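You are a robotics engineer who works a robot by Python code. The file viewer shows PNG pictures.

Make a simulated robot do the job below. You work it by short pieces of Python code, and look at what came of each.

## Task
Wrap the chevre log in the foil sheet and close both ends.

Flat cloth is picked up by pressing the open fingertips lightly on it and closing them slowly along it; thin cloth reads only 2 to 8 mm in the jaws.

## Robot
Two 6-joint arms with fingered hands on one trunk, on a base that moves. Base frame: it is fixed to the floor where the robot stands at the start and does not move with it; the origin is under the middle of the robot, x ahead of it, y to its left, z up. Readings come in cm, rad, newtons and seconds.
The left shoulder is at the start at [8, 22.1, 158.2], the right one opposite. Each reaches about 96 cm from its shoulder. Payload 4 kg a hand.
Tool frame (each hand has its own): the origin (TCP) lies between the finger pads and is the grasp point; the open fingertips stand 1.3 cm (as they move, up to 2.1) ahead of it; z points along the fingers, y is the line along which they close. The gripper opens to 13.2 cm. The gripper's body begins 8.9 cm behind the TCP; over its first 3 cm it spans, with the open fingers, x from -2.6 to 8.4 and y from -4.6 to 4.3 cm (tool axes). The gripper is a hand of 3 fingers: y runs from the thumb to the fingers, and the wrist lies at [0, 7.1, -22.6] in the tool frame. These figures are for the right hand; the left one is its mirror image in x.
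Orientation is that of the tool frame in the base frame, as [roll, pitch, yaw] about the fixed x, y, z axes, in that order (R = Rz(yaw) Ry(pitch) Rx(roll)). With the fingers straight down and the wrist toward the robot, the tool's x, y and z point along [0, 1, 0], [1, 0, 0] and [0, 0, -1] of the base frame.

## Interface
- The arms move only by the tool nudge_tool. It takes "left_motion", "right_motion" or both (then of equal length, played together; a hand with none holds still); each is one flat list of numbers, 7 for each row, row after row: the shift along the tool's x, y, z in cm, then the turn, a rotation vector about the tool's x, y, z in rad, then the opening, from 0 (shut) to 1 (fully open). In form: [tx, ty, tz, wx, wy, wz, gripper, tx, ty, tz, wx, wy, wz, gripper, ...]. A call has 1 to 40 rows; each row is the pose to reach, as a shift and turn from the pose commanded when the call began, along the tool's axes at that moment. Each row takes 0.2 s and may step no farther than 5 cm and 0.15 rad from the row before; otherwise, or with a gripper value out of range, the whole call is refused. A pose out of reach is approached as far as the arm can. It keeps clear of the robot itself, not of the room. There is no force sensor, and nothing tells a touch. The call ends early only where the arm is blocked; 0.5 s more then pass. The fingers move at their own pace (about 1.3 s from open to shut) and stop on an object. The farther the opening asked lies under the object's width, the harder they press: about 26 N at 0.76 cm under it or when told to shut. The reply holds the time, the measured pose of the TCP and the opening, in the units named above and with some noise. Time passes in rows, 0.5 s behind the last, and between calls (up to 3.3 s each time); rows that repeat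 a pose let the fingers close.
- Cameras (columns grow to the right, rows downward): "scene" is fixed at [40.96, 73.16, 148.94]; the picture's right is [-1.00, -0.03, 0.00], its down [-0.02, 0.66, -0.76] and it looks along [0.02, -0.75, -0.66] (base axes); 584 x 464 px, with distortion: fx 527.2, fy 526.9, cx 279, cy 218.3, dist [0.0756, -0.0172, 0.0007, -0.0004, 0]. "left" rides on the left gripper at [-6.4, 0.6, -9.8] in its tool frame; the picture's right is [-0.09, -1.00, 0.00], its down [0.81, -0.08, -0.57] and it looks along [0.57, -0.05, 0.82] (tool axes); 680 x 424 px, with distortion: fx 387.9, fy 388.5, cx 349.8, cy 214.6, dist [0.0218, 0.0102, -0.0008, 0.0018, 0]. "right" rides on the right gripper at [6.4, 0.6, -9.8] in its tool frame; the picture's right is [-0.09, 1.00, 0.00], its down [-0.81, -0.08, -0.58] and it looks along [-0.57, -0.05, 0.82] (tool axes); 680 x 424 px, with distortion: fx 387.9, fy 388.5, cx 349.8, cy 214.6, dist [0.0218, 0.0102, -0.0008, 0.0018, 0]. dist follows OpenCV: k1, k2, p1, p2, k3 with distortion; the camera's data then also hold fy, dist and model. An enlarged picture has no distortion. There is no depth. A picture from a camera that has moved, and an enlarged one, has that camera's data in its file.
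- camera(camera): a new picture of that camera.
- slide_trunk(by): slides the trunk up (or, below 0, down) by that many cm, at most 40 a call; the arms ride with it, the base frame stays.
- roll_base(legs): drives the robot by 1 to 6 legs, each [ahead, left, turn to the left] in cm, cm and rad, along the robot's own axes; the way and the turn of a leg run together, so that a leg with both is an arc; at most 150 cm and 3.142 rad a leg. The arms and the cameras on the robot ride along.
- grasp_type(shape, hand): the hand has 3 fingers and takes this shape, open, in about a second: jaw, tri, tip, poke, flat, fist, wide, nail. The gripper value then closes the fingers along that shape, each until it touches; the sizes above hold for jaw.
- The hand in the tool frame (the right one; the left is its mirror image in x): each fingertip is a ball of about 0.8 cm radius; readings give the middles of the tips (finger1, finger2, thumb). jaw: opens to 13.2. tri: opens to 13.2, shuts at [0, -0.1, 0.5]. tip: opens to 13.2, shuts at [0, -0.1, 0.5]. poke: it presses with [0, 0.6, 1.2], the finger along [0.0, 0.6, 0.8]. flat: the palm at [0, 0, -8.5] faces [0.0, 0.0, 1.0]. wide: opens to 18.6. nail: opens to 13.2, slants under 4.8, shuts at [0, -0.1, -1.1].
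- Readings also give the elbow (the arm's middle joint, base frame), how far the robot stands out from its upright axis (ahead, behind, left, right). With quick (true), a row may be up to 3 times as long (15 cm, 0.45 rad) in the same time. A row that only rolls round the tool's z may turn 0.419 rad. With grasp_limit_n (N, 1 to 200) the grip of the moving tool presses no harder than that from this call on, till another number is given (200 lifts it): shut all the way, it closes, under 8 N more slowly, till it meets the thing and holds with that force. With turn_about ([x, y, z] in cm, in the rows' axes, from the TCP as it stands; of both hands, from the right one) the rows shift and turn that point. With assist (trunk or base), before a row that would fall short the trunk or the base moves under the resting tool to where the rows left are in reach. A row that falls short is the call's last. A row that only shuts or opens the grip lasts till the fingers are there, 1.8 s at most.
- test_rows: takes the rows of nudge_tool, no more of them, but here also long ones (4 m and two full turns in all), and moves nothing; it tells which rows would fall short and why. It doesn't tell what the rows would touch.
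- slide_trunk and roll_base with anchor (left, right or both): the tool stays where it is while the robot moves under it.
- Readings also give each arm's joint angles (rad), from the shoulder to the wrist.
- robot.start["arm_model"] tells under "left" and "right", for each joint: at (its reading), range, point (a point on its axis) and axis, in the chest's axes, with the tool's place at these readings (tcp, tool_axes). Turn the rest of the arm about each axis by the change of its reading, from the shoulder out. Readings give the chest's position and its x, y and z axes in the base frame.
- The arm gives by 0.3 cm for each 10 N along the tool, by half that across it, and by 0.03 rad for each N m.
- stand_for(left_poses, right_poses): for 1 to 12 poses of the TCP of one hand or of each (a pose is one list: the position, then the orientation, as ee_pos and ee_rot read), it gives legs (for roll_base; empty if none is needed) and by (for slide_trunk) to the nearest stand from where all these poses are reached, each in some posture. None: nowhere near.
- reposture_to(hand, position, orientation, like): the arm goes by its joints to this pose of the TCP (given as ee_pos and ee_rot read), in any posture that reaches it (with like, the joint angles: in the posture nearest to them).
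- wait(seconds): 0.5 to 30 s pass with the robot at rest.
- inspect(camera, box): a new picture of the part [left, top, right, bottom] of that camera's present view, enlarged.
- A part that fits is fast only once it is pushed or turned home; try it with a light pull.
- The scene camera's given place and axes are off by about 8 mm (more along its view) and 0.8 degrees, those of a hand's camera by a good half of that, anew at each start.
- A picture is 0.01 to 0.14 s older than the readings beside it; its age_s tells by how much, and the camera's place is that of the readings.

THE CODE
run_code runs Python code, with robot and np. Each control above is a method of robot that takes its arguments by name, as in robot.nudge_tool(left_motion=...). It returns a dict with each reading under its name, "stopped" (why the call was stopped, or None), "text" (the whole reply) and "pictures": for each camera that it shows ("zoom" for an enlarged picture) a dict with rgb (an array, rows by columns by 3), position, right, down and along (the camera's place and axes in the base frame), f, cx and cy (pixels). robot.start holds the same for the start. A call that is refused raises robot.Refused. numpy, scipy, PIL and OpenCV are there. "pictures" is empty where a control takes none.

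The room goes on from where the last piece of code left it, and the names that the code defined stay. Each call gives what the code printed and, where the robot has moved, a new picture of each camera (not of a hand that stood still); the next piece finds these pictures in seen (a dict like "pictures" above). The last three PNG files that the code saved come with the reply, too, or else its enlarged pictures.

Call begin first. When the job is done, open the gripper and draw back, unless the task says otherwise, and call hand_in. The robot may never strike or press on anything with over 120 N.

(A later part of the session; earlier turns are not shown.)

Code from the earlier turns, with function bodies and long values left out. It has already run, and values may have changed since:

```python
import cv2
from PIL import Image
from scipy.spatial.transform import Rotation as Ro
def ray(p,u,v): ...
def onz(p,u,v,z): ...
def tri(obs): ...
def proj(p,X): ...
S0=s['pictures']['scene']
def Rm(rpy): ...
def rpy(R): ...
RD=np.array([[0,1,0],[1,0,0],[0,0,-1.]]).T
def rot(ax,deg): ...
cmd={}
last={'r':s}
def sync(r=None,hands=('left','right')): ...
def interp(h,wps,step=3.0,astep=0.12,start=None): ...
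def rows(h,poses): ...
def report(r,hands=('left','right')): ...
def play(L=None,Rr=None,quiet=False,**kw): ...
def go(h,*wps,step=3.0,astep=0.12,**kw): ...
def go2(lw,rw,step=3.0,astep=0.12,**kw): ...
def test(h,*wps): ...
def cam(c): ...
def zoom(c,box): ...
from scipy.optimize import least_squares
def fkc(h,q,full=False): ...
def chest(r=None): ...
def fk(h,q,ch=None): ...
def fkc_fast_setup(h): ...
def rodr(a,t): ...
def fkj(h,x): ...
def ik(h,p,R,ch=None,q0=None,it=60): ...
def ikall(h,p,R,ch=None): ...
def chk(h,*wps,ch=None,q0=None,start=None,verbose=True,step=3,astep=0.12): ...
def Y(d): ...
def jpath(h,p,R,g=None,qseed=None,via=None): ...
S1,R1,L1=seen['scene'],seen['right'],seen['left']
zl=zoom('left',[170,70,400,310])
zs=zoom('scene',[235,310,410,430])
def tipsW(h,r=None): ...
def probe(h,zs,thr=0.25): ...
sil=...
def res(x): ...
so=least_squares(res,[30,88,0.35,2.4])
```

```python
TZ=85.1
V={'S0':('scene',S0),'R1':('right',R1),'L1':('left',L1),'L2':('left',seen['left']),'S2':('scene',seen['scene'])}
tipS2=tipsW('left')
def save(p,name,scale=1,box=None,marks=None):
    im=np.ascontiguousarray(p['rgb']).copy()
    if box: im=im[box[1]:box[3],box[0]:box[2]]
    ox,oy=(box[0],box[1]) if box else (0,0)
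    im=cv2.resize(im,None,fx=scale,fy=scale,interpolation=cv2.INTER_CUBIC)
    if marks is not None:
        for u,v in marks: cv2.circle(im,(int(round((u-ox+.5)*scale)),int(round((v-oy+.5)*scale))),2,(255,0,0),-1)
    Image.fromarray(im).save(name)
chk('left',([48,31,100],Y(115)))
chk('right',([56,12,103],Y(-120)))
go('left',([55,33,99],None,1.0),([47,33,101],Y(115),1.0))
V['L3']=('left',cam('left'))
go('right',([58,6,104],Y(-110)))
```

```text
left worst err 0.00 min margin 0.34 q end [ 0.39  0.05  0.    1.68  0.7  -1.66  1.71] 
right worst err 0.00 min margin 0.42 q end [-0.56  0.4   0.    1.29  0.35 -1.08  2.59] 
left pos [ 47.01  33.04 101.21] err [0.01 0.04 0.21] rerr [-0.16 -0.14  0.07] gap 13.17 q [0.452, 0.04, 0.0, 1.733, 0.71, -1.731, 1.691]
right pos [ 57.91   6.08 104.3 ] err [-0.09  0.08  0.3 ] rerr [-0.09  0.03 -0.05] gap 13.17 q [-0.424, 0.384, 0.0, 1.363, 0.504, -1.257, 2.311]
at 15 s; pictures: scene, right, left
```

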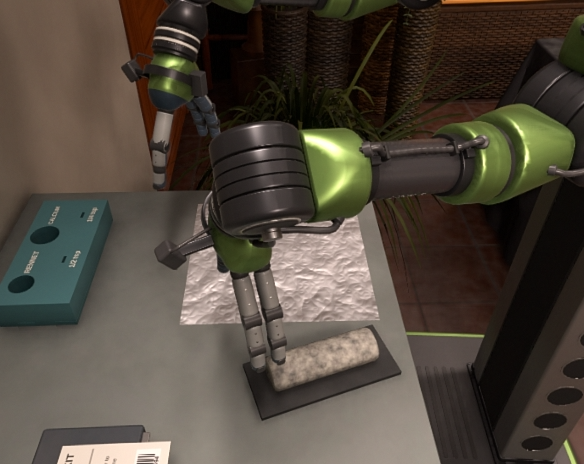

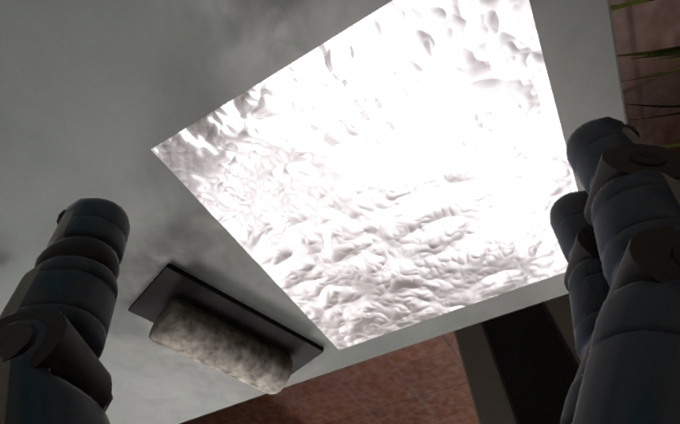

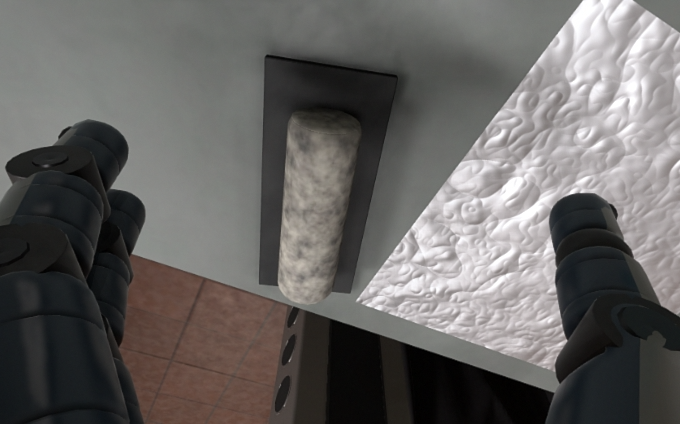

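```python
V['R2']=('right',seen['right']);V['L3']=('left',seen['left']);V['zl']=('left',zl);V['zs']=('scene',zs)
obs={'A':[('S0',379,319.5),('R1',241.5,342),('L1',352,283),('R2',338.5,350),('L3',355.5,301),('zl',457,375),('zs',483,66.5)],
'B':[('S0',355,201),('R1',479.5,288)],
'C':[('S0',180,324),('R1',64,121),('R2',151,149.5),('L2',580.5,115)],
'D':[('S0',198,204)],
'T':[('S0',369,187.5),('R1',523,298)],
's1':[('zs',27,213),('zl',386,36),('L3',397,77),('R2',167,266),('L2',367,256)],
's2':[('zs',90,394),('zl',198,56),('L3',265,57),('R2',128.5,310)],
's3':[('zs',553,238),('zl',303,372),('L3',259,284)],
's4':[('zs',458,83),('zl',438,359),('L3',351,292),('R2',322,351)]}
names=list(obs);cams=['scene','left','right']
def corr(p,d):
    B=np.array([p['right'],p['down'],p['along']]).T
    B2=B@Ro.from_rotvec(d[3:]).as_matrix();q=dict(p)
    q['position']=np.array(p['position'])+B@d[:3];q['right'],q['down'],q['along']=B2.T
    return q
def res(x):
    D=x[:18].reshape(3,6);XY=x[18:-1].reshape(-1,2);o=[]
    Q={k:corr(p,D[cams.index(c)]) for k,(c,p) in V.items()}
    for i,n in enumerate(names):
        X=np.r_[XY[i],x[-1] if n[0]=='s' else TZ+0.03]
        for k,u,v in obs[n]:
            sg=1.5 if k[0]!='S' else 0.8
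            if k[0]=='z': sg=3
            o+=list((proj(Q[k],X)[0]-[u,v])/sg)
    for j,(a,b) in enumerate([(0.6,0.009),(0.3,0.005),(0.3,0.005)]):
        o+=list(D[j,:3]/a)+list(D[j,3:]/b)
    return np.array(o)
x0=np.r_[np.zeros(18),np.array([onz(V[obs[n][0][0]][1],*obs[n][0][1:],85.2)[:2] for n in names]).ravel(),85.6]
so=least_squares(res,x0);D=so.x[:18].reshape(3,6);print(D[:,:3],np.degrees(D[:,3:]),so.x[-1],np.abs(so.fun).max(),np.std(so.fun))
LM=dict(zip(names,so.x[18:-1].reshape(-1,2)));print(LM)
print([np.linalg.norm(LM[a]-LM[b]) for a,b in('AB','BD','DC','CA')])
CAL=dict(zip(cams,D))
def cc(c,p): return corr(p,CAL[c])
sil=[(cc('scene',zs),[(130,181),(200,160),(300,131),(400,101),(170,294),(250,270),(350,240),(450,210)]),
     (cc('left',zl),[(251,165),(268,225),(290,290),(312,355),(353,135),(368,210),(383,280),(396,340)]),
     (cc('left',V['L3'][1]),[(286,150),(282,215),(279,275),(357,150),(345,215),(335,275)]),
     (cc('right',V['R2'][1]),[(165,345),(215,366),(262,387)])]
def res2(x):
    c=np.array([36,x[0],x[1]]);a=np.array([np.cos(x[2]),np.sin(x[2]),0]);o_=[]
    for p,uvs in sil:
        for uv in uvs:
            o,d=ray(p,*uv);n=np.cross(d,a);n/=np.linalg.norm(n);o_.append(abs((c-o)@n)-x[3])
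    return o_
so2=least_squares(res2,[30,88,0.35,2.4]);print(so2.x,np.degrees(so2.x[2]),so2.fun)
zc=so2.x[1]
print(onz(sil[0][0],112,245,zc),onz(sil[0][0],468,140,zc))
```

```text
[[-0.34 -0.01  0.37]
 [-0.09 -0.25 -0.35]
 [ 0.2  -0.21  0.16]] [[ 0.59 -0.44 -0.13]
 [ 0.03  0.16 -0.08]
 [ 0.19  0.05  0.17]] 85.66978578474338 1.1635124183007814 0.4650453366754429
{'A': array([28.39, 21.34]), 'B': array([29.96, -7.57]), 'C': array([58.26, 23.26]), 'D': array([60.16, -5.5 ]), 'T': array([ 26.93, -12.08]), 's1': array([48.2 , 30.14]), 's2': array([45.05, 38.02]), 's3': array([26.52, 30.6 ]), 's4': array([29.74, 22.81])}
[np.float64(28.958007205594985), np.float64(30.27205628705044), np.float64(28.81986291153204), np.float64(29.937192706250816)]
[29.87 87.76  0.38  2.3 ] 21.72546768448109 [ 0.09  0.09  0.05  0.06 -0.11 -0.06  0.01  0.08  0.16  0.25  0.2   0.14 -0.02 -0.08 -0.09 -0.09 -0.02 -0.03 -0.11  0.03  0.01  0.08 -0.1  -0.24
 -0.29]
[44.46 32.94 87.76] [29.91 27.37 87.76]
at 15 s; pictures: none, as the robot has not moved
```

```python
sync()
chk('right',([57,-16,104],Y(-140)))
chk('left',([37.2,30.2,97],Y(111.7)),([37.2,30.2,87.9],Y(111.7)),([37.2,30.2,95],Y(111.7)),([44.3,6.5,95],Y(93.6)),([44.3,6.5,87.3],Y(93.6)))
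go2([([37.2,30.2,97],Y(111.7),0.65)],[([57,-16,104],Y(-140))])
go('left',([37.2,30.2,87.9],Y(111.7),0.65),step=2)
print(tipsW('left'))
```

```text
right worst err 0.00 min margin 0.54 q end [-0.03  0.16  0.    1.66  0.43 -1.27  2.47] 
left worst err 0.00 min margin 0.28 q end [-0.23  0.02  0.    1.34  0.71 -1.22  1.66] 
left pos [37.06 29.98 96.87] err [-0.14 -0.22 -0.13] rerr [0.35 0.14 0.11] gap 8.49 q [0.497, -0.218, 0.0, 1.866, 0.695, -1.703, 1.529]
right pos [ 57.03 -15.95 103.75] err [ 0.03  0.05 -0.25] rerr [0.27 0.03 0.04] gap 13.17 q [-0.031, 0.15, 0.0, 1.669, 0.436, -1.262, 2.459]
left pos [36.99 30.33 87.59] err [-0.21  0.13 -0.31] rerr [ 0.12 -0.2   0.16] gap 8.49 q [0.51, -0.175, 0.0, 1.555, 0.693, -1.501, 1.346]
[[36.28 35.41 87.18]
 [33.93 34.61 87.11]
 [38.89 25.51 87.16]]
at 20 s; pictures: scene, right, left
```

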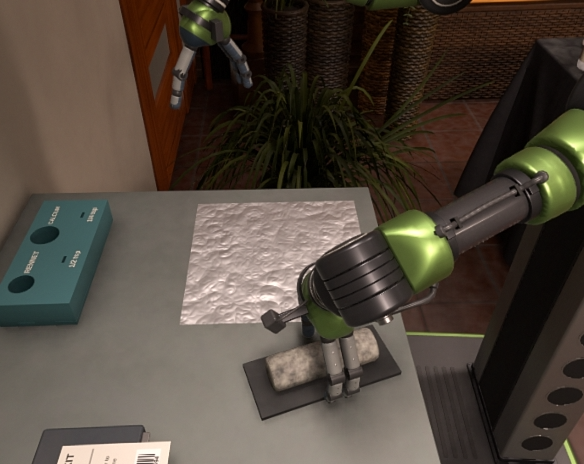

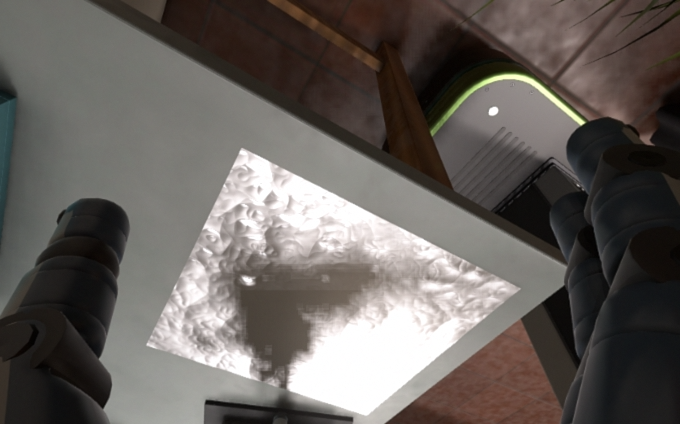

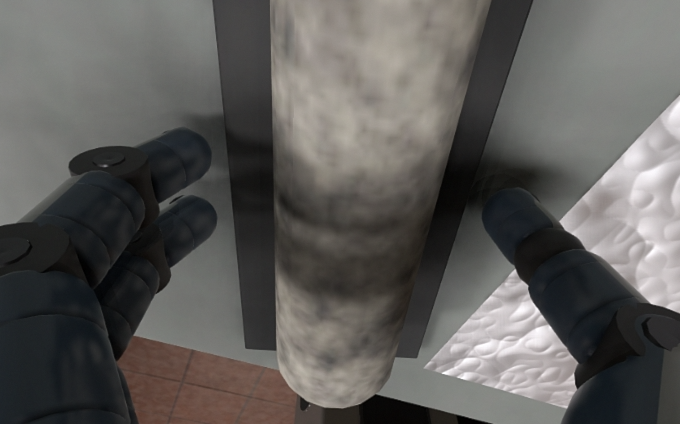

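```python
go('left',([37.4,30.2,88.05],None,0.65))
r=go('left',(None,None,0.0,1),grasp_limit_n=7)
r=go('left',(None,None,0.0,5))
print(r['left_fingertips'],tipsW('left'))
r=go('left',([37.4,30.2,91],None,0.0),step=0.8)
print(r['left_fingertips'])
```

```text
left pos [37.4  30.22 87.69] err [ 0.    0.02 -0.36] rerr [ 0.22 -0.16  0.16] gap 8.49 q [0.503, -0.171, 0.0, 1.553, 0.693, -1.497, 1.353]
left pos [37.41 30.22 87.65] err [ 0.01  0.02 -0.4 ] rerr [ 0.22 -0.16  0.16] gap 4.41 q [0.503, -0.171, 0.0, 1.553, 0.693, -1.497, 1.351]
left pos [37.4  30.23 87.66] err [ 0.    0.03 -0.39] rerr [ 0.22 -0.16  0.16] gap 4.38 q [0.503, -0.171, 0.0, 1.553, 0.693, -1.497, 1.351]
[[-1.25, 3.04, 0.45], [1.17, 2.97, 0.52], [-0.04, -2.93, 0.46]] [[37.43 33.52 87.22]
 [35.21 32.55 87.14]
 [38.53 27.53 87.19]]
left pos [37.61 30.17 90.79] err [ 0.21 -0.03 -0.21] rerr [ 0.22 -0.16  0.16] gap 4.37 q [0.497, -0.192, 0.0, 1.663, 0.691, -1.564, 1.412]
[[-1.25, 3.04, 0.45], [1.17, 2.97, 0.52], [-0.04, -2.93, 0.46]]
at 25 s; pictures: scene, left
```

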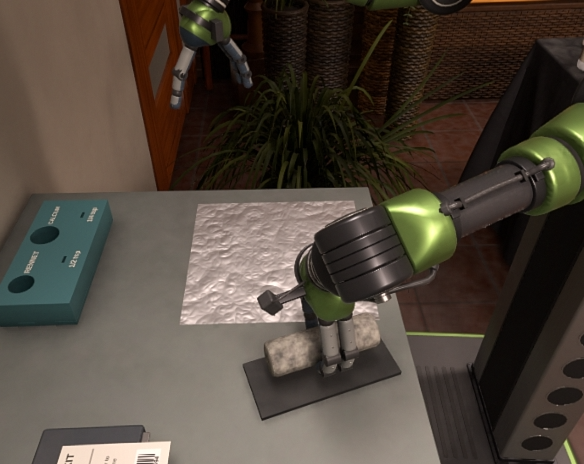

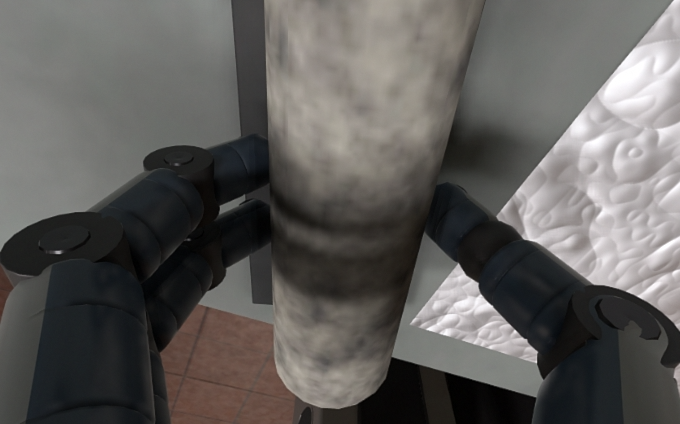

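```python
r=go('left',([37.4,30.2,93],),([44.3,6.8,93],Y(93.6)),([44.3,6.8,88.6],),step=2,astep=0.06)
```

```text
left pos [44.57  6.74 88.45] err [ 0.27 -0.06 -0.15] rerr [-0.09  0.05  0.33] gap 4.37 q [-0.227, -0.003, 0.0, 1.408, 0.703, -1.253, 1.688]
at 29 s; pictures: scene, left
```

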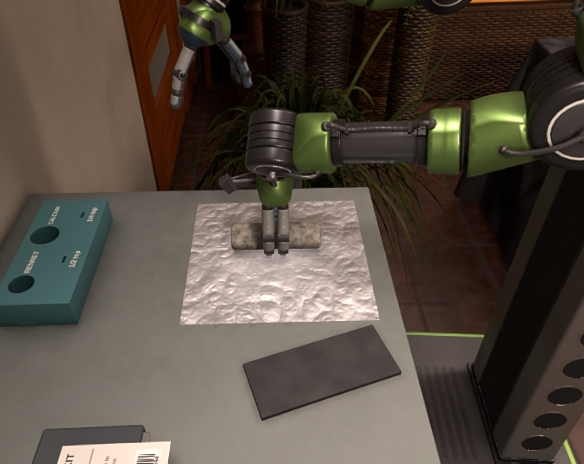

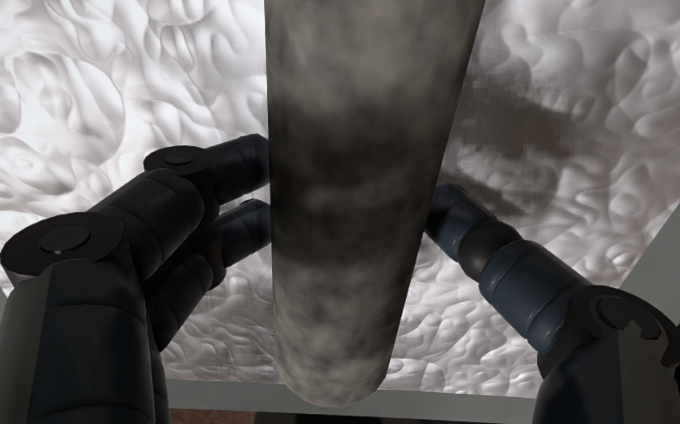

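```python
r=go('left',([44.15,6.8,87.6],),step=0.4)
r=go('left',([44.15,6.8,87.3],),step=0.4)
r=go('left',(None,None,0.36),(None,None,0.55,6))
r=go('left',([44.15,6.8,93],None,0.55),step=1.5)
zs=zoom('scene',[170,180,390,340]);zr=cam('right')
```

```text
left pos [44.37  6.72 87.51] err [ 0.22 -0.08 -0.09] rerr [-0.09  0.05  0.33] gap 4.37 q [-0.227, 0.002, 0.0, 1.368, 0.712, -1.227, 1.663]
left pos [44.55  6.82 87.11] err [ 0.4   0.02 -0.19] rerr [-0.03 -0.06  0.27] gap 4.37 q [-0.225, 0.007, 0.0, 1.356, 0.714, -1.222, 1.658]
left pos [44.55  6.79 87.03] err [ 0.4  -0.01 -0.27] rerr [-0.03 -0.06  0.27] gap 7.14 q [-0.223, 0.007, 0.0, 1.354, 0.714, -1.222, 1.656]
left pos [44.3   6.89 92.72] err [ 0.15  0.09 -0.28] rerr [-0.03 -0.06  0.27] gap 7.17 q [-0.227, -0.037, 0.0, 1.569, 0.682, -1.351, 1.773]
at 35 s; pictures: scene, left, 041_zoom.png
```

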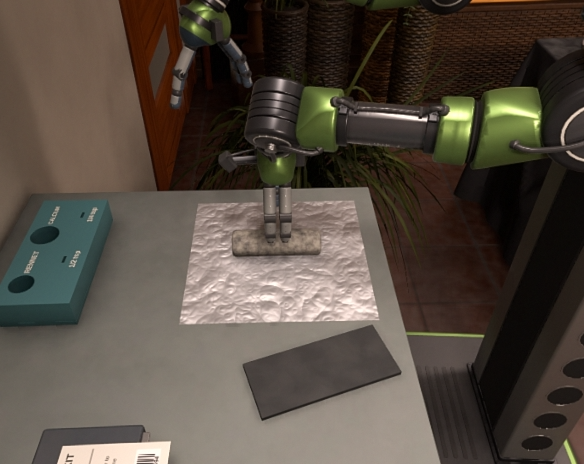

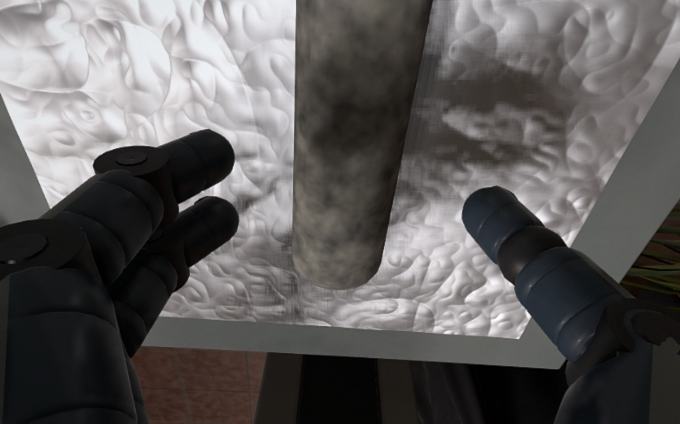

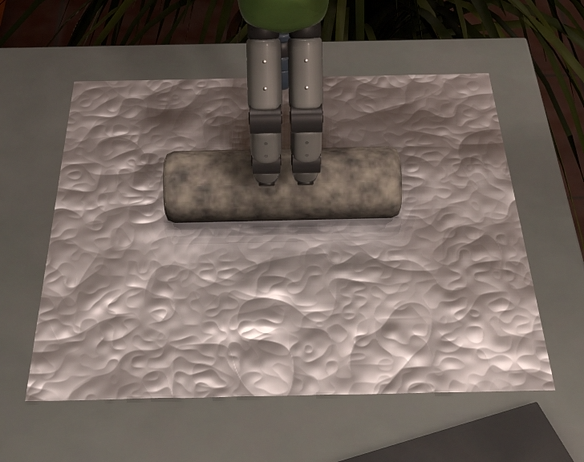

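```python
TH=3.6;O=np.array([44.3,6.8,TZ]);FR=rot('z',TH)
def W(u,v,z): return O+FR@np.array([u,v,z])
def F(p): return (np.array(p)-O)@FR
def HL(tilt=0,yaw=90,pitch=0): return FR@rot('x',tilt)@rot('y',pitch)@rot('z',yaw)@RD
Zs=cc('scene',zs)
print('foil',[F(onz(Zs,*uv,TZ)) for uv in [(74,81),(489,73),(555,390),(25,401)]])
print('log ends',F(onz(Zs,164,186,87.4)),F(onz(Zs,402,183,87.4)))
chk('left',(W(0,-9.8,8),HL()),(W(0,-9.8,1.3),))
sync(hands=['left'])
r=go('left',(W(0,-9.8,8),HL(),0.3),(W(0,-9.8,2.4),))
print(F(tipsW('left')))
```

```text
foil [array([ 15.06, -13.47,   0.  ]), array([-15.05, -13.56,   0.  ]), array([-14.98,  15.49,   0.  ]), array([15.15, 15.48,  0.  ])]
log ends [7.81 0.31 2.3 ] [-7.41  0.44  2.3 ]
left worst err 0.00 min margin 0.69 q end [-0.45  0.14  0.    1.17  0.71 -1.04  1.8 ] 
left pos [44.69 -3.   87.68] err [-0.23 -0.02  0.18] rerr [ 0.32  0.08 -0.19] gap 4.0 q [-0.464, 0.108, 0.0, 1.253, 0.679, -1.077, 1.848]
[[  1.    -6.96   2.17]
 [ -1.38  -6.93   2.09]
 [ -0.28 -12.68   2.16]]
at 36 s; pictures: scene, left
```

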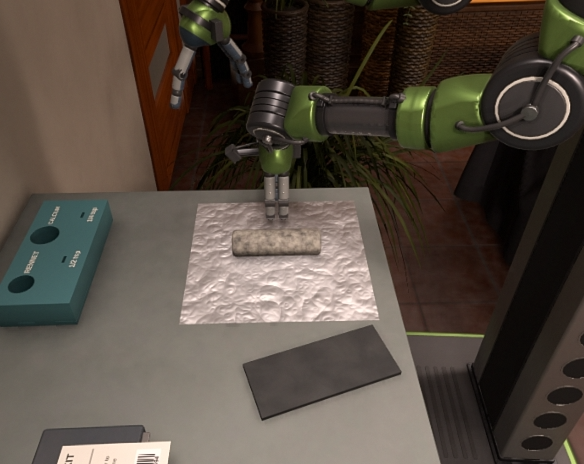

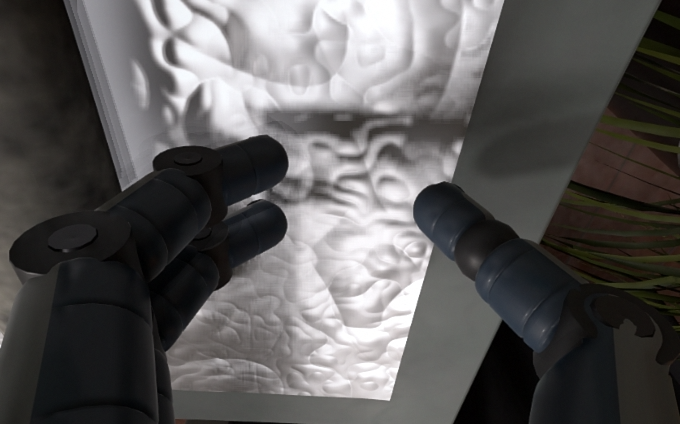

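```python
Lc=cc('left',seen['left'])
print([F(onz(Lc,*uv,TZ)) for uv in [(502,0),(452,182),(392,400)]])
go('left',(W(0.2,-9.7,1.8),),quiet=True)
probe('left',TZ+np.array([1.6,1.4,1.25,1.1,0.95,0.8]),thr=0.25)
print(F(tipsW('left')))
```

```text
[array([  5.59, -13.58,   0.  ]), array([ -0.31, -13.64,   0.  ]), array([-15.17, -13.68,   0.  ])]
86.70 [-0.12  0.04 -0.02] tips z [86.27 86.19 86.26] gap 4.05 [0.42 0.51 0.4 ]
86.50 [ 0.19 -0.21  0.08] tips z [86.18 86.08 86.16] gap 4.05 [0.42 0.51 0.4 ]
86.35 [ 0.06 -0.11  0.18] tips z [86.03 86.03 86.11] gap 4.08 [0.52 0.51 0.4 ]
86.20 [ 0.18 -0.07  0.32] tips z [85.93 86.02 86.1 ] gap 4.01 [0.61 0.51 0.4 ]
[[  1.51  -6.94   0.83]
 [ -0.77  -6.91   0.92]
 [  0.33 -12.66   1.  ]]
at 39 s; pictures: scene, left
```

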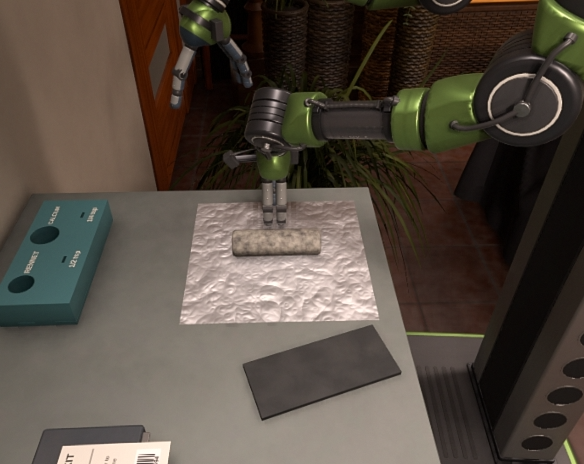

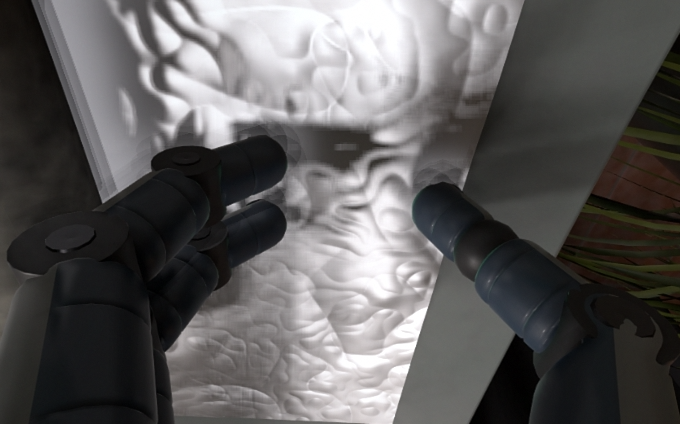

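```python
r=go('left',(W(0.2,-9.7,1.1),HL(1.3),0.3,2),grasp_limit_n=15)
print(F(tipsW('left')))
r=go('left',(W(0.2,-8.8,1.1),HL(1.3),0.15,8))
print(F(tipsW('left')))
zs=zoom('scene',[170,180,390,340]);zr=zoom('right',[130,120,550,424])
```

```text
left pos [45.2  -2.99 86.58] err [ 0.09 -0.12  0.38] rerr [-0.52 -0.09 -0.07] gap 3.89 q [-0.463, 0.134, 0.0, 1.183, 0.686, -1.047, 1.82]
[[  1.41  -6.98   0.91]
 [ -0.87  -6.95   1.01]
 [  0.27 -12.65   0.99]]
left pos [45.2  -2.04 86.25] err [ 0.15 -0.07  0.05] rerr [ 0.06 -0.05 -0.19] gap 1.36 q [-0.449, 0.124, 0.0, 1.192, 0.679, -1.056, 1.812]
[[ 1.54 -7.76  0.92]
 [-0.88 -7.77  0.89]
 [ 0.33 -9.95  1.08]]
at 43 s; pictures: scene, left, 054_zoom.png, 055_zoom.png
```

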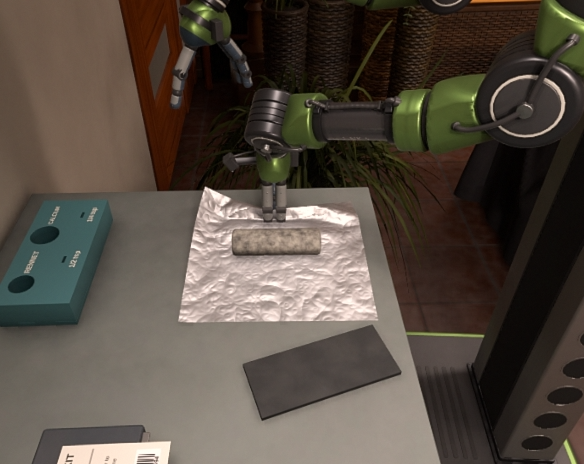

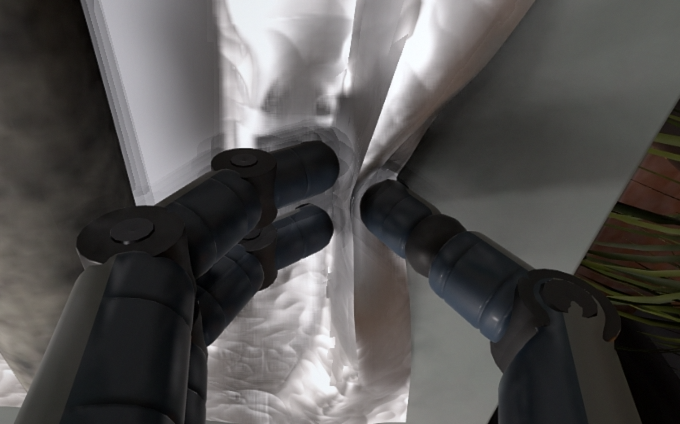

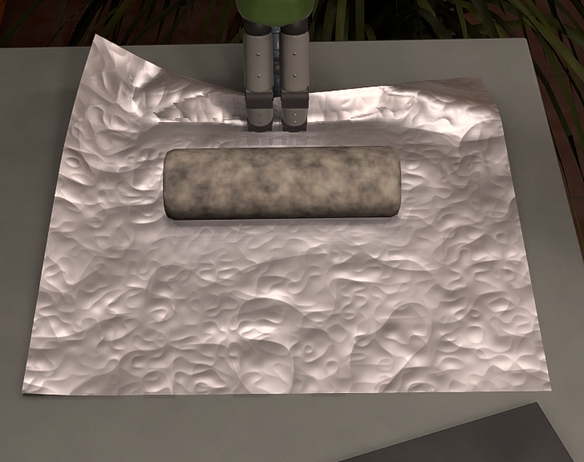

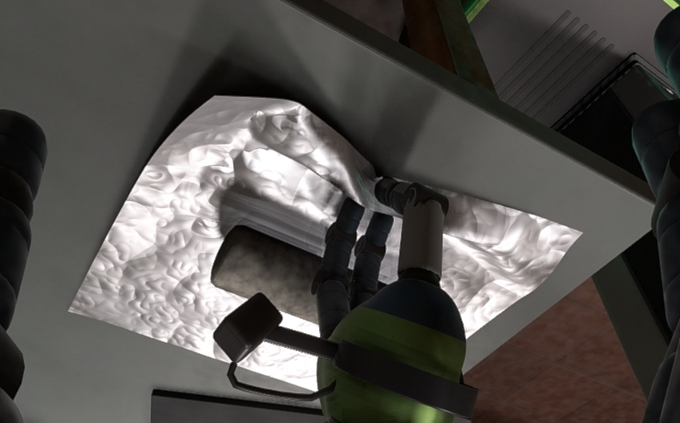

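```python
r=go('left',(W(0.2,-8.7,1.1),HL(1.3),0.0,4),(None,None,0,3))
print(F(tipsW('left')))
r=go('left',(W(0.2,-8.2,4.0),HL(1.3),0.0),step=0.5)
print(F(tipsW('left')))
zs=zoom('scene',[170,170,390,330]);zr=zoom('right',[130,120,550,424])
```

```text
left pos [45.09 -2.04 86.11] err [ 0.04 -0.17 -0.09] rerr [ 0.06 -0.05 -0.19] gap 0.46 q [-0.449, 0.122, 0.0, 1.196, 0.677, -1.058, 1.813]
[[ 1.45 -8.3   0.64]
 [-0.98 -8.24  0.75]
 [ 0.29 -9.28  0.82]]
left pos [45.09 -1.6  89.09] err [ 0.08 -0.23 -0.01] rerr [ 0.06 -0.05 -0.19] gap 0.29 q [-0.436, 0.089, 0.0, 1.325, 0.649, -1.14, 1.869]
[[ 1.47 -7.86  3.62]
 [-0.96 -7.8   3.73]
 [ 0.32 -8.84  3.8 ]]
at 47 s; pictures: scene, left, 059_zoom.png, 060_zoom.png
```

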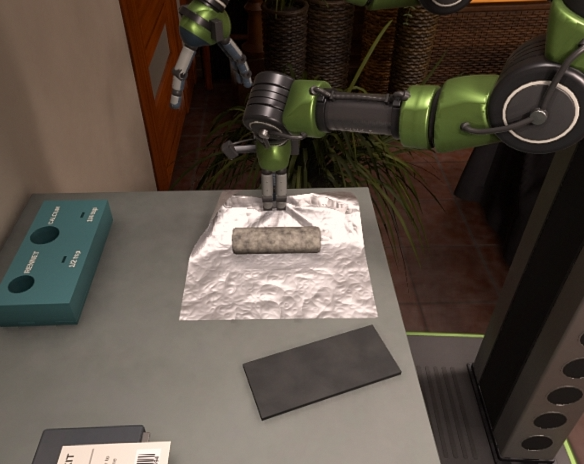

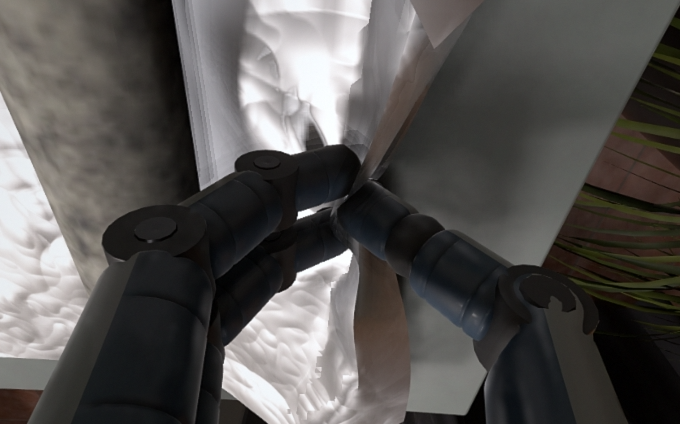

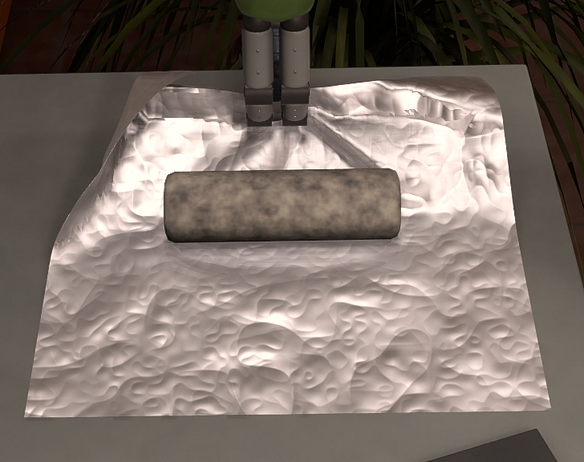

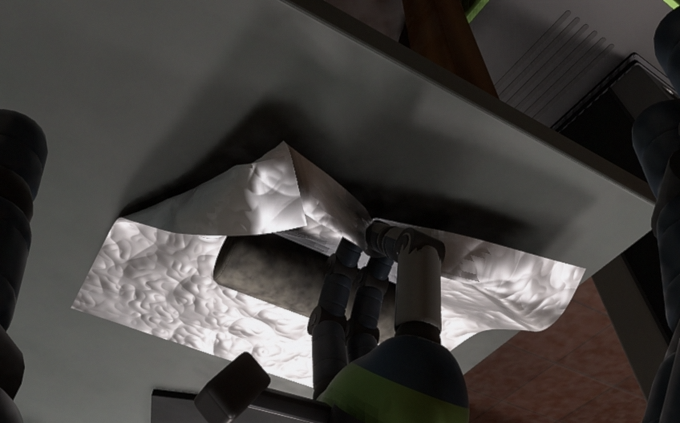

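```python
def inv(phi,L,v0=-0.3,r=2.45,zc=2.45,sg=-1):
    a=np.radians(phi);rem=L-r*a
    return v0+sg*(r*np.sin(a)+rem*np.cos(a)), zc-r*np.cos(a)+rem*np.sin(a)
def tcp_from_tip(pt,R,d=0.45): return pt-R[:,2]*d
wps=[]
for phi,t in [(45,0),(60,-3),(75,-6),(90,-10)]:
    v,z=inv(phi,8.2);R=HL(t);wps.append((tcp_from_tip(W(0.2,v,z),R),R,0.0))
chk('left',*wps)
r=go('left',*wps,step=0.5)
zs=zoom('scene',[170,160,390,320]);zr=zoom('right',[130,120,550,424])
```

```text
left worst err 0.00 min margin 0.69 q end [-0.19 -0.01  0.    1.48  0.88 -1.31  1.65] 
left pos [44.74  4.02 92.52] err [ 0.07 -0.13  0.18] rerr [ 0.28  0.13 -0.24] gap 0.25 q [-0.197, -0.023, 0.0, 1.501, 0.869, -1.314, 1.667]
at 50 s; pictures: scene, left, 063_zoom.png, 064_zoom.png
```

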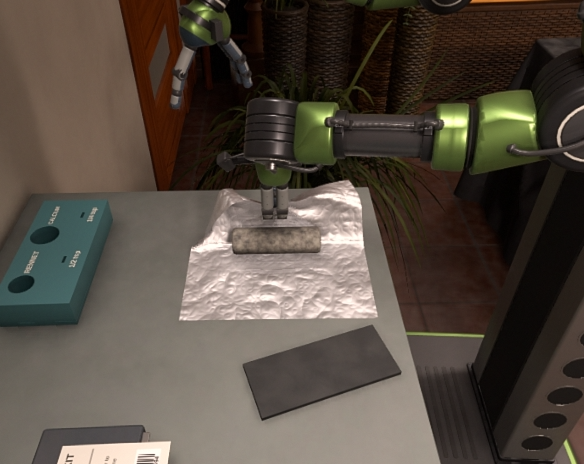

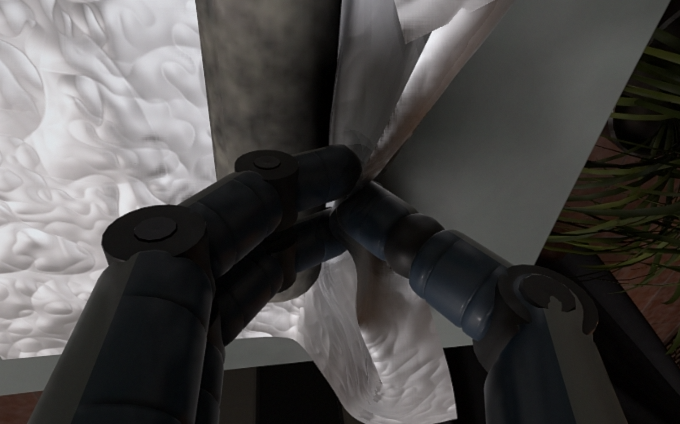

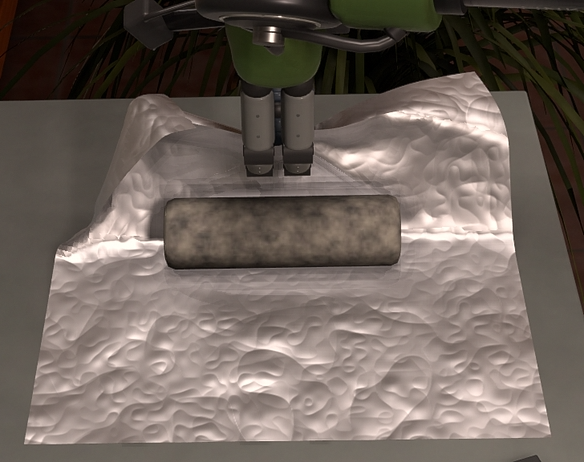

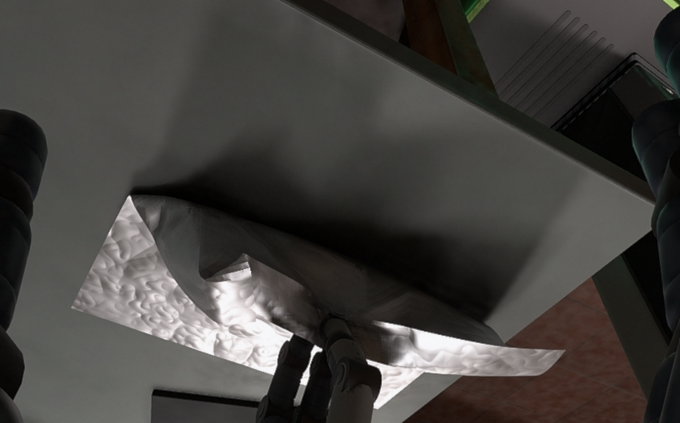

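```python
sync(hands=['right'])
wp=[([66,-12,102],Y(-115)),([65,-2,98],rot('y',0)@Y(-105))]
q,w=chk('right',*wp)
if w[0]<0.2: r=go('right',*wp)
```

```text
right worst err 0.00 min margin 0.65 q end [-0.24  0.58  0.    0.86  0.67 -1.15  1.88] 
right pos [64.91 -1.87 98.05] err [-0.09  0.13  0.05] rerr [-0.39 -0.01 -0.41] gap 13.17 q [-0.241, 0.545, 0.0, 0.93, 0.648, -1.173, 1.913]
at 52 s; pictures: scene, right
```

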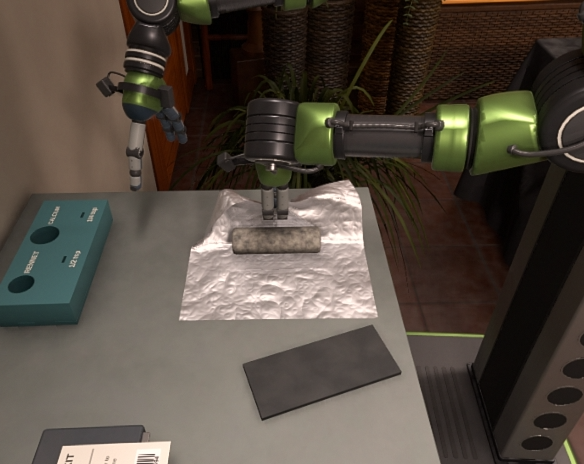

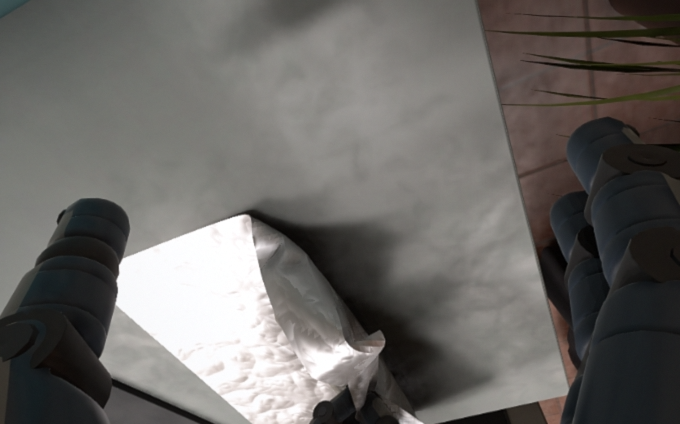

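```python
wp=[([61,4,104],rot('y',5)@Y(-100))]
q,w=chk('right',*wp)
if w[0]<0.2: r=go('right',*wp)
zr=zoom('right',[150,150,550,424]);zs=zoom('scene',[180,170,290,270])
```

```text
right worst err 0.00 min margin 0.64 q end [-0.34  0.55  0.    1.08  0.64 -1.37  2.07] 
right pos [ 61.05   4.05 104.37] err [0.05 0.05 0.37] rerr [-0.47 -0.2  -0.24] gap 13.17 q [-0.346, 0.532, 0.0, 1.129, 0.625, -1.381, 2.093]
at 54 s; pictures: scene, right, 069_zoom.png, 070_zoom.png
```

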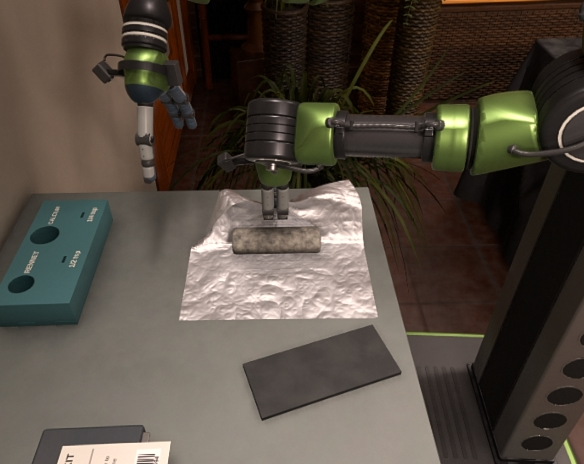

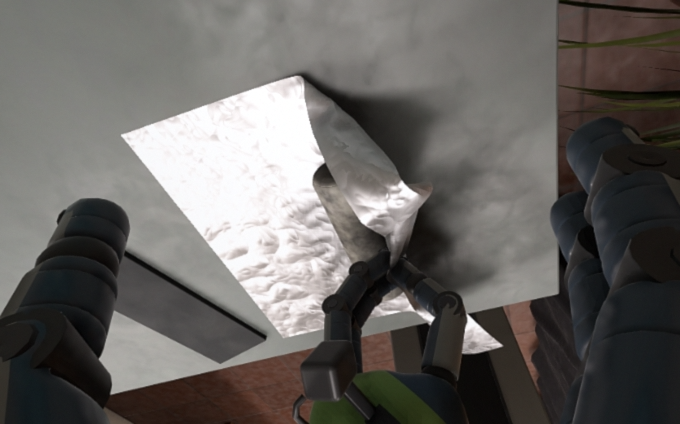

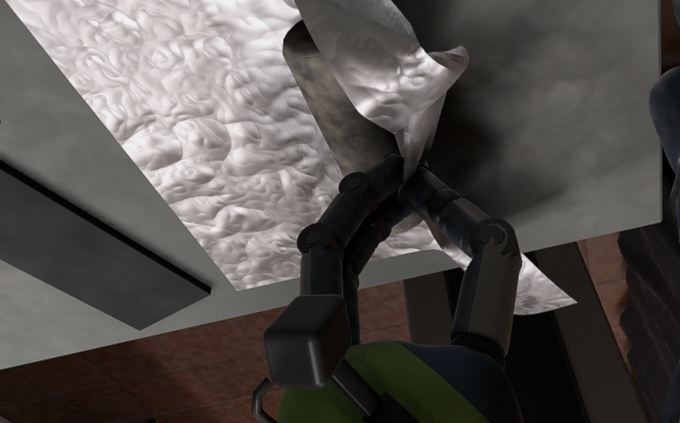

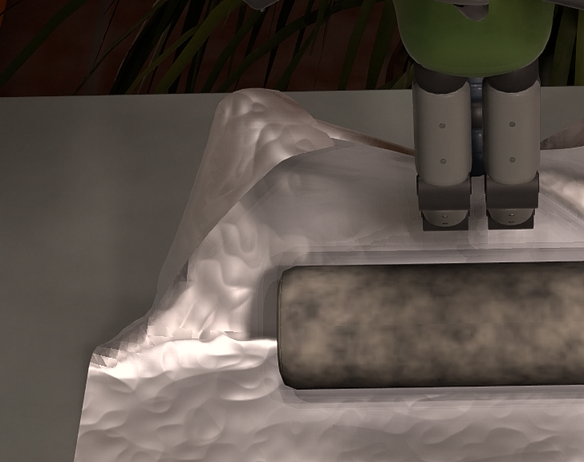

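```python
Rc=cc('right',seen['right']);Zr=cc('right',zr);Zs=cc('scene',zs)
def T(*o):
    X,e=tri(o);return F(X),e
def curve(p1,c1,p2,c2):
    # match polyline c1 in p1 to polyline c2 in p2 by epipolar distance
    c2=np.array(c2,float);dense=np.concatenate([np.linspace(c2[i],c2[i+1],15) for i in range(len(c2)-1)])
    for uv in c1:
        best=min((tri([(p1,*uv),(p2,*w)]) for w in dense),key=lambda t:t[1][0])
        print(uv,F(best[0]),best[1])
print(T((Zs,333,142),(Zr,397,133)),T((Zs,95,360),(Rc,301,76)),T((Zs,235,92),(Zr,462,50)))
curve(Zs,[(150,315),(185,262),(240,200),(290,157),(333,142)],Rc,[(303,80),(305,100),(312,135),(326,168),(340,195),(362,225),(385,237)])
zl=zoom('left',[300,0,620,200])
```

```text
(array([ 5.49, -3.28,  8.66]), [0.11, 0.11]) (array([14.8 , -0.56,  0.48]), [0.0, 0.0]) (array([ 9.08, -6.77,  8.59]), [0.36, 0.36])
(150, 315) [12.52 -0.36  2.88] [0.03, 0.03]
(185, 262) [11.03 -0.63  5.22] [0.0, 0.0]
(240, 200) [ 8.92 -1.29  7.54] [0.02, 0.02]
(290, 157) [ 7.06 -2.11  8.85] [0.01, 0.01]
(333, 142) [ 5.56 -3.07  8.72] [0.01, 0.01]
at 54 s; pictures: 072_zoom.png
```

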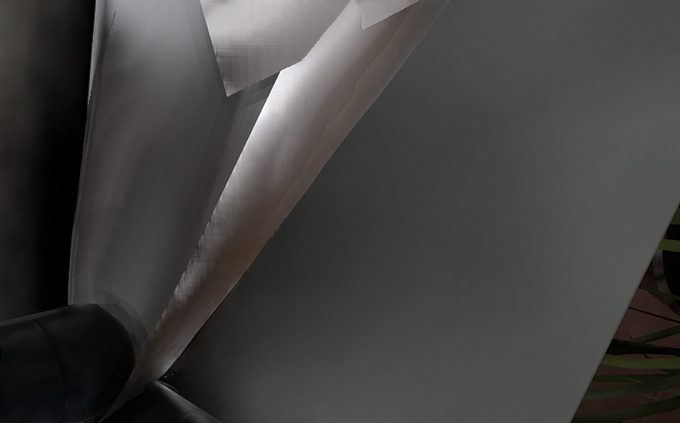

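```python
wps=[]
for (v,z),t in [((-1.7,6.65),-16),((-0.7,6.35),-24),((0.3,5.9),-32),((1.2,5.7),-38)]:
    R=HL(t);wps.append((tcp_from_tip(W(0.2,v,z),R),R,0.0))
chk('left',*wps)
r=go('left',*wps,step=0.4,astep=0.05)
zs=zoom('scene',[170,160,390,320]);zr=zoom('right',[100,50,550,400])
```

```text
left worst err 0.00 min margin 0.43 q end [ 0.16  0.05  0.    1.14  1.34 -1.58  1.18] 
left pos [44.53  8.2  91.27] err [ 0.12 -0.09  0.12] rerr [ 0.04  0.   -0.19] gap 0.25 q [0.155, 0.031, 0.0, 1.169, 1.34, -1.58, 1.187]
at 57 s; pictures: scene, left, 074_zoom.png, 075_zoom.png
```

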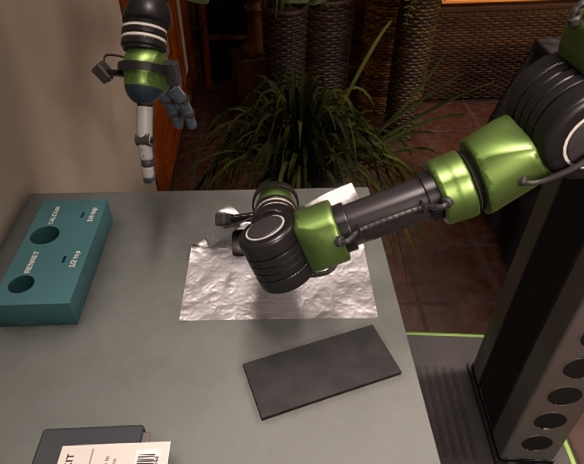

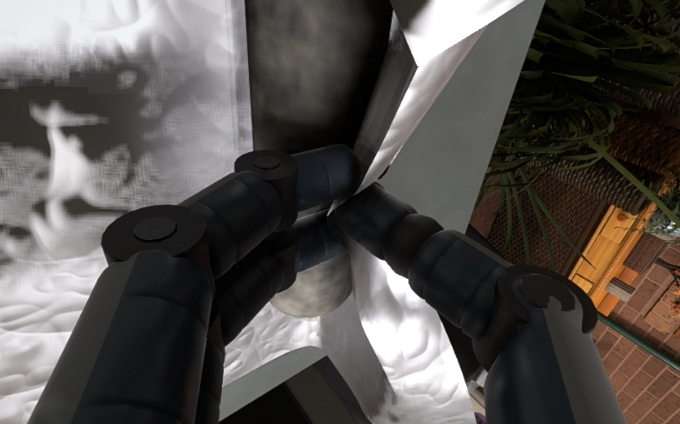

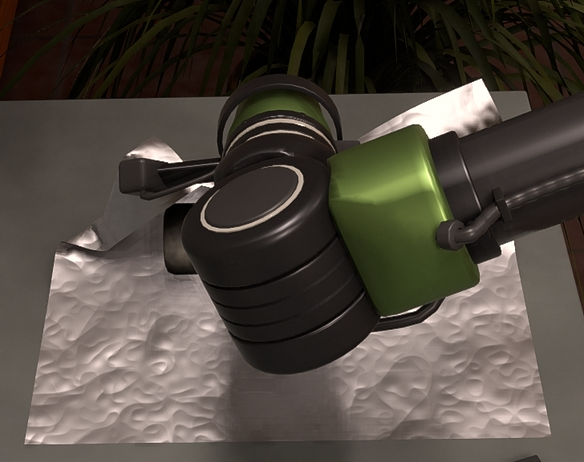

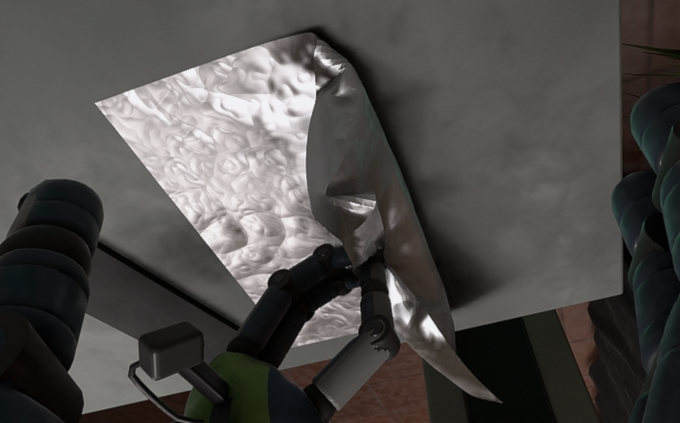

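```python
R=HL(-38);p=cmd['left'][0]
r=go('left',(p-R[:,2]*0.3,R,0.0),(None,None,0.2,4),(None,None,0.2,2),step=0.4)
r=go('left',(p-R[:,2]*4,R,0.2),step=0.7)
wp=[(W(2,14,18),HL(-15),0.6),(W(4,24,19),HL(0,120),1.0)]
chk('left',*wp)
r=go('left',*wp)
zs=zoom('scene',[170,160,390,320]);zr=zoom('right',[100,50,550,400])
```

```text
left pos [44.39  8.46 91.27] err [-0.01 -0.01 -0.12] rerr [ 0.27 -0.04 -0.13] gap 2.61 q [0.161, 0.03, 0.0, 1.178, 1.337, -1.587, 1.192]
left pos [44.5  10.72 94.23] err [ 0.25 -0.02 -0.08] rerr [ 0.27 -0.04 -0.13] gap 2.61 q [0.223, 0.002, 0.0, 1.3, 1.321, -1.667, 1.271]
left worst err 0.00 min margin 0.14 q end [ 0.4   0.01  0.    1.85  0.69 -1.67  1.9 ] 
left pos [ 46.83  31.17 104.37] err [0.04 0.17 0.27] rerr [0.28 0.05 0.12] gap 13.09 q [0.403, -0.002, 0.0, 1.871, 0.686, -1.681, 1.899]
at 64 s; pictures: scene, left, 080_zoom.png, 081_zoom.png
```

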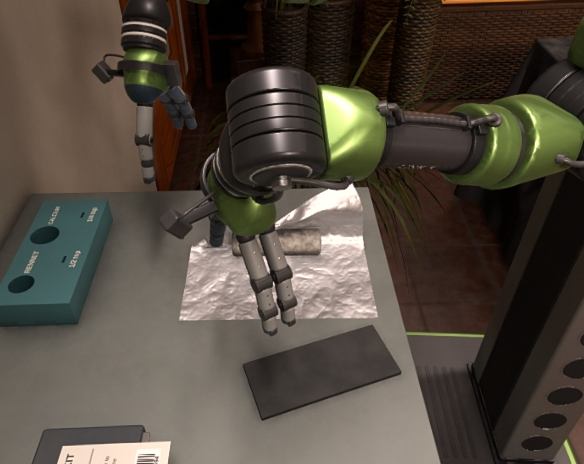

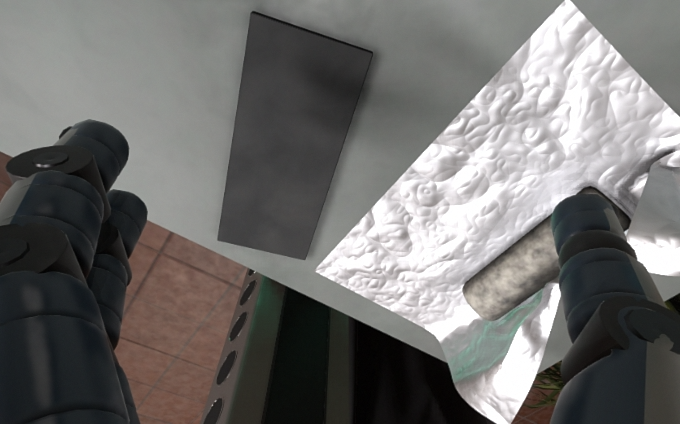

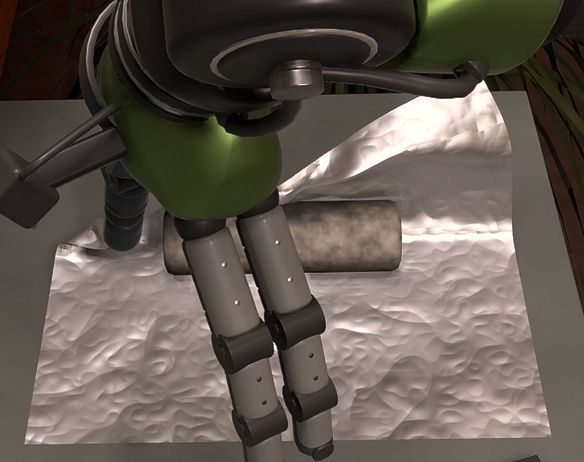

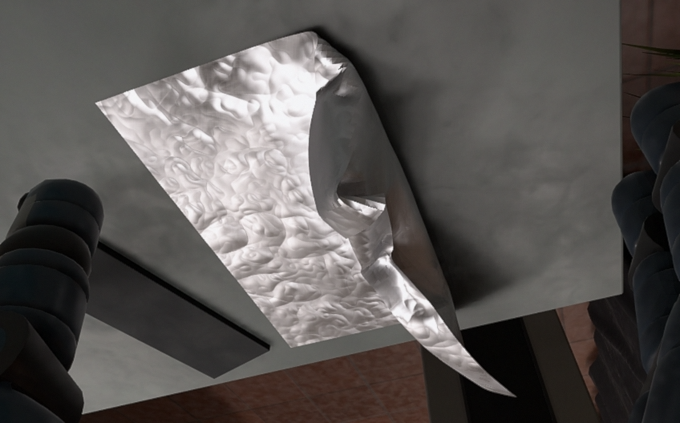

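```python
sync()
rw=[([56,-14,106],Y(-130)),([47,-12,106],Y(-150))]
lw=[([58,17,107],Y(105))]
chk('right',*rw);chk('left',*lw)
r=go('right',*rw);r=go('left',*lw)
zs=zoom('scene',[180,165,380,280])
```

```text
right worst err 0.00 min margin 0.19 q end [-0.19 -0.09  0.    2.01  0.22 -1.26  2.82] 
left worst err 0.00 min margin 0.33 q end [ 0.03  0.3   0.    1.57  0.68 -1.65  1.93] 
right pos [ 47.1  -12.04 105.82] err [ 0.1  -0.04 -0.18] rerr [ 0.57 -0.3   0.12] gap 13.17 q [-0.192, -0.106, 0.0, 2.019, 0.23, -1.243, 2.81]
left pos [ 57.67  16.58 106.94] err [-0.33 -0.42 -0.06] rerr [-0.17  0.07 -0.18] gap 13.1 q [0.031, 0.274, 0.0, 1.602, 0.682, -1.662, 1.941]
at 68 s; pictures: scene, right, left, 085_zoom.png
```

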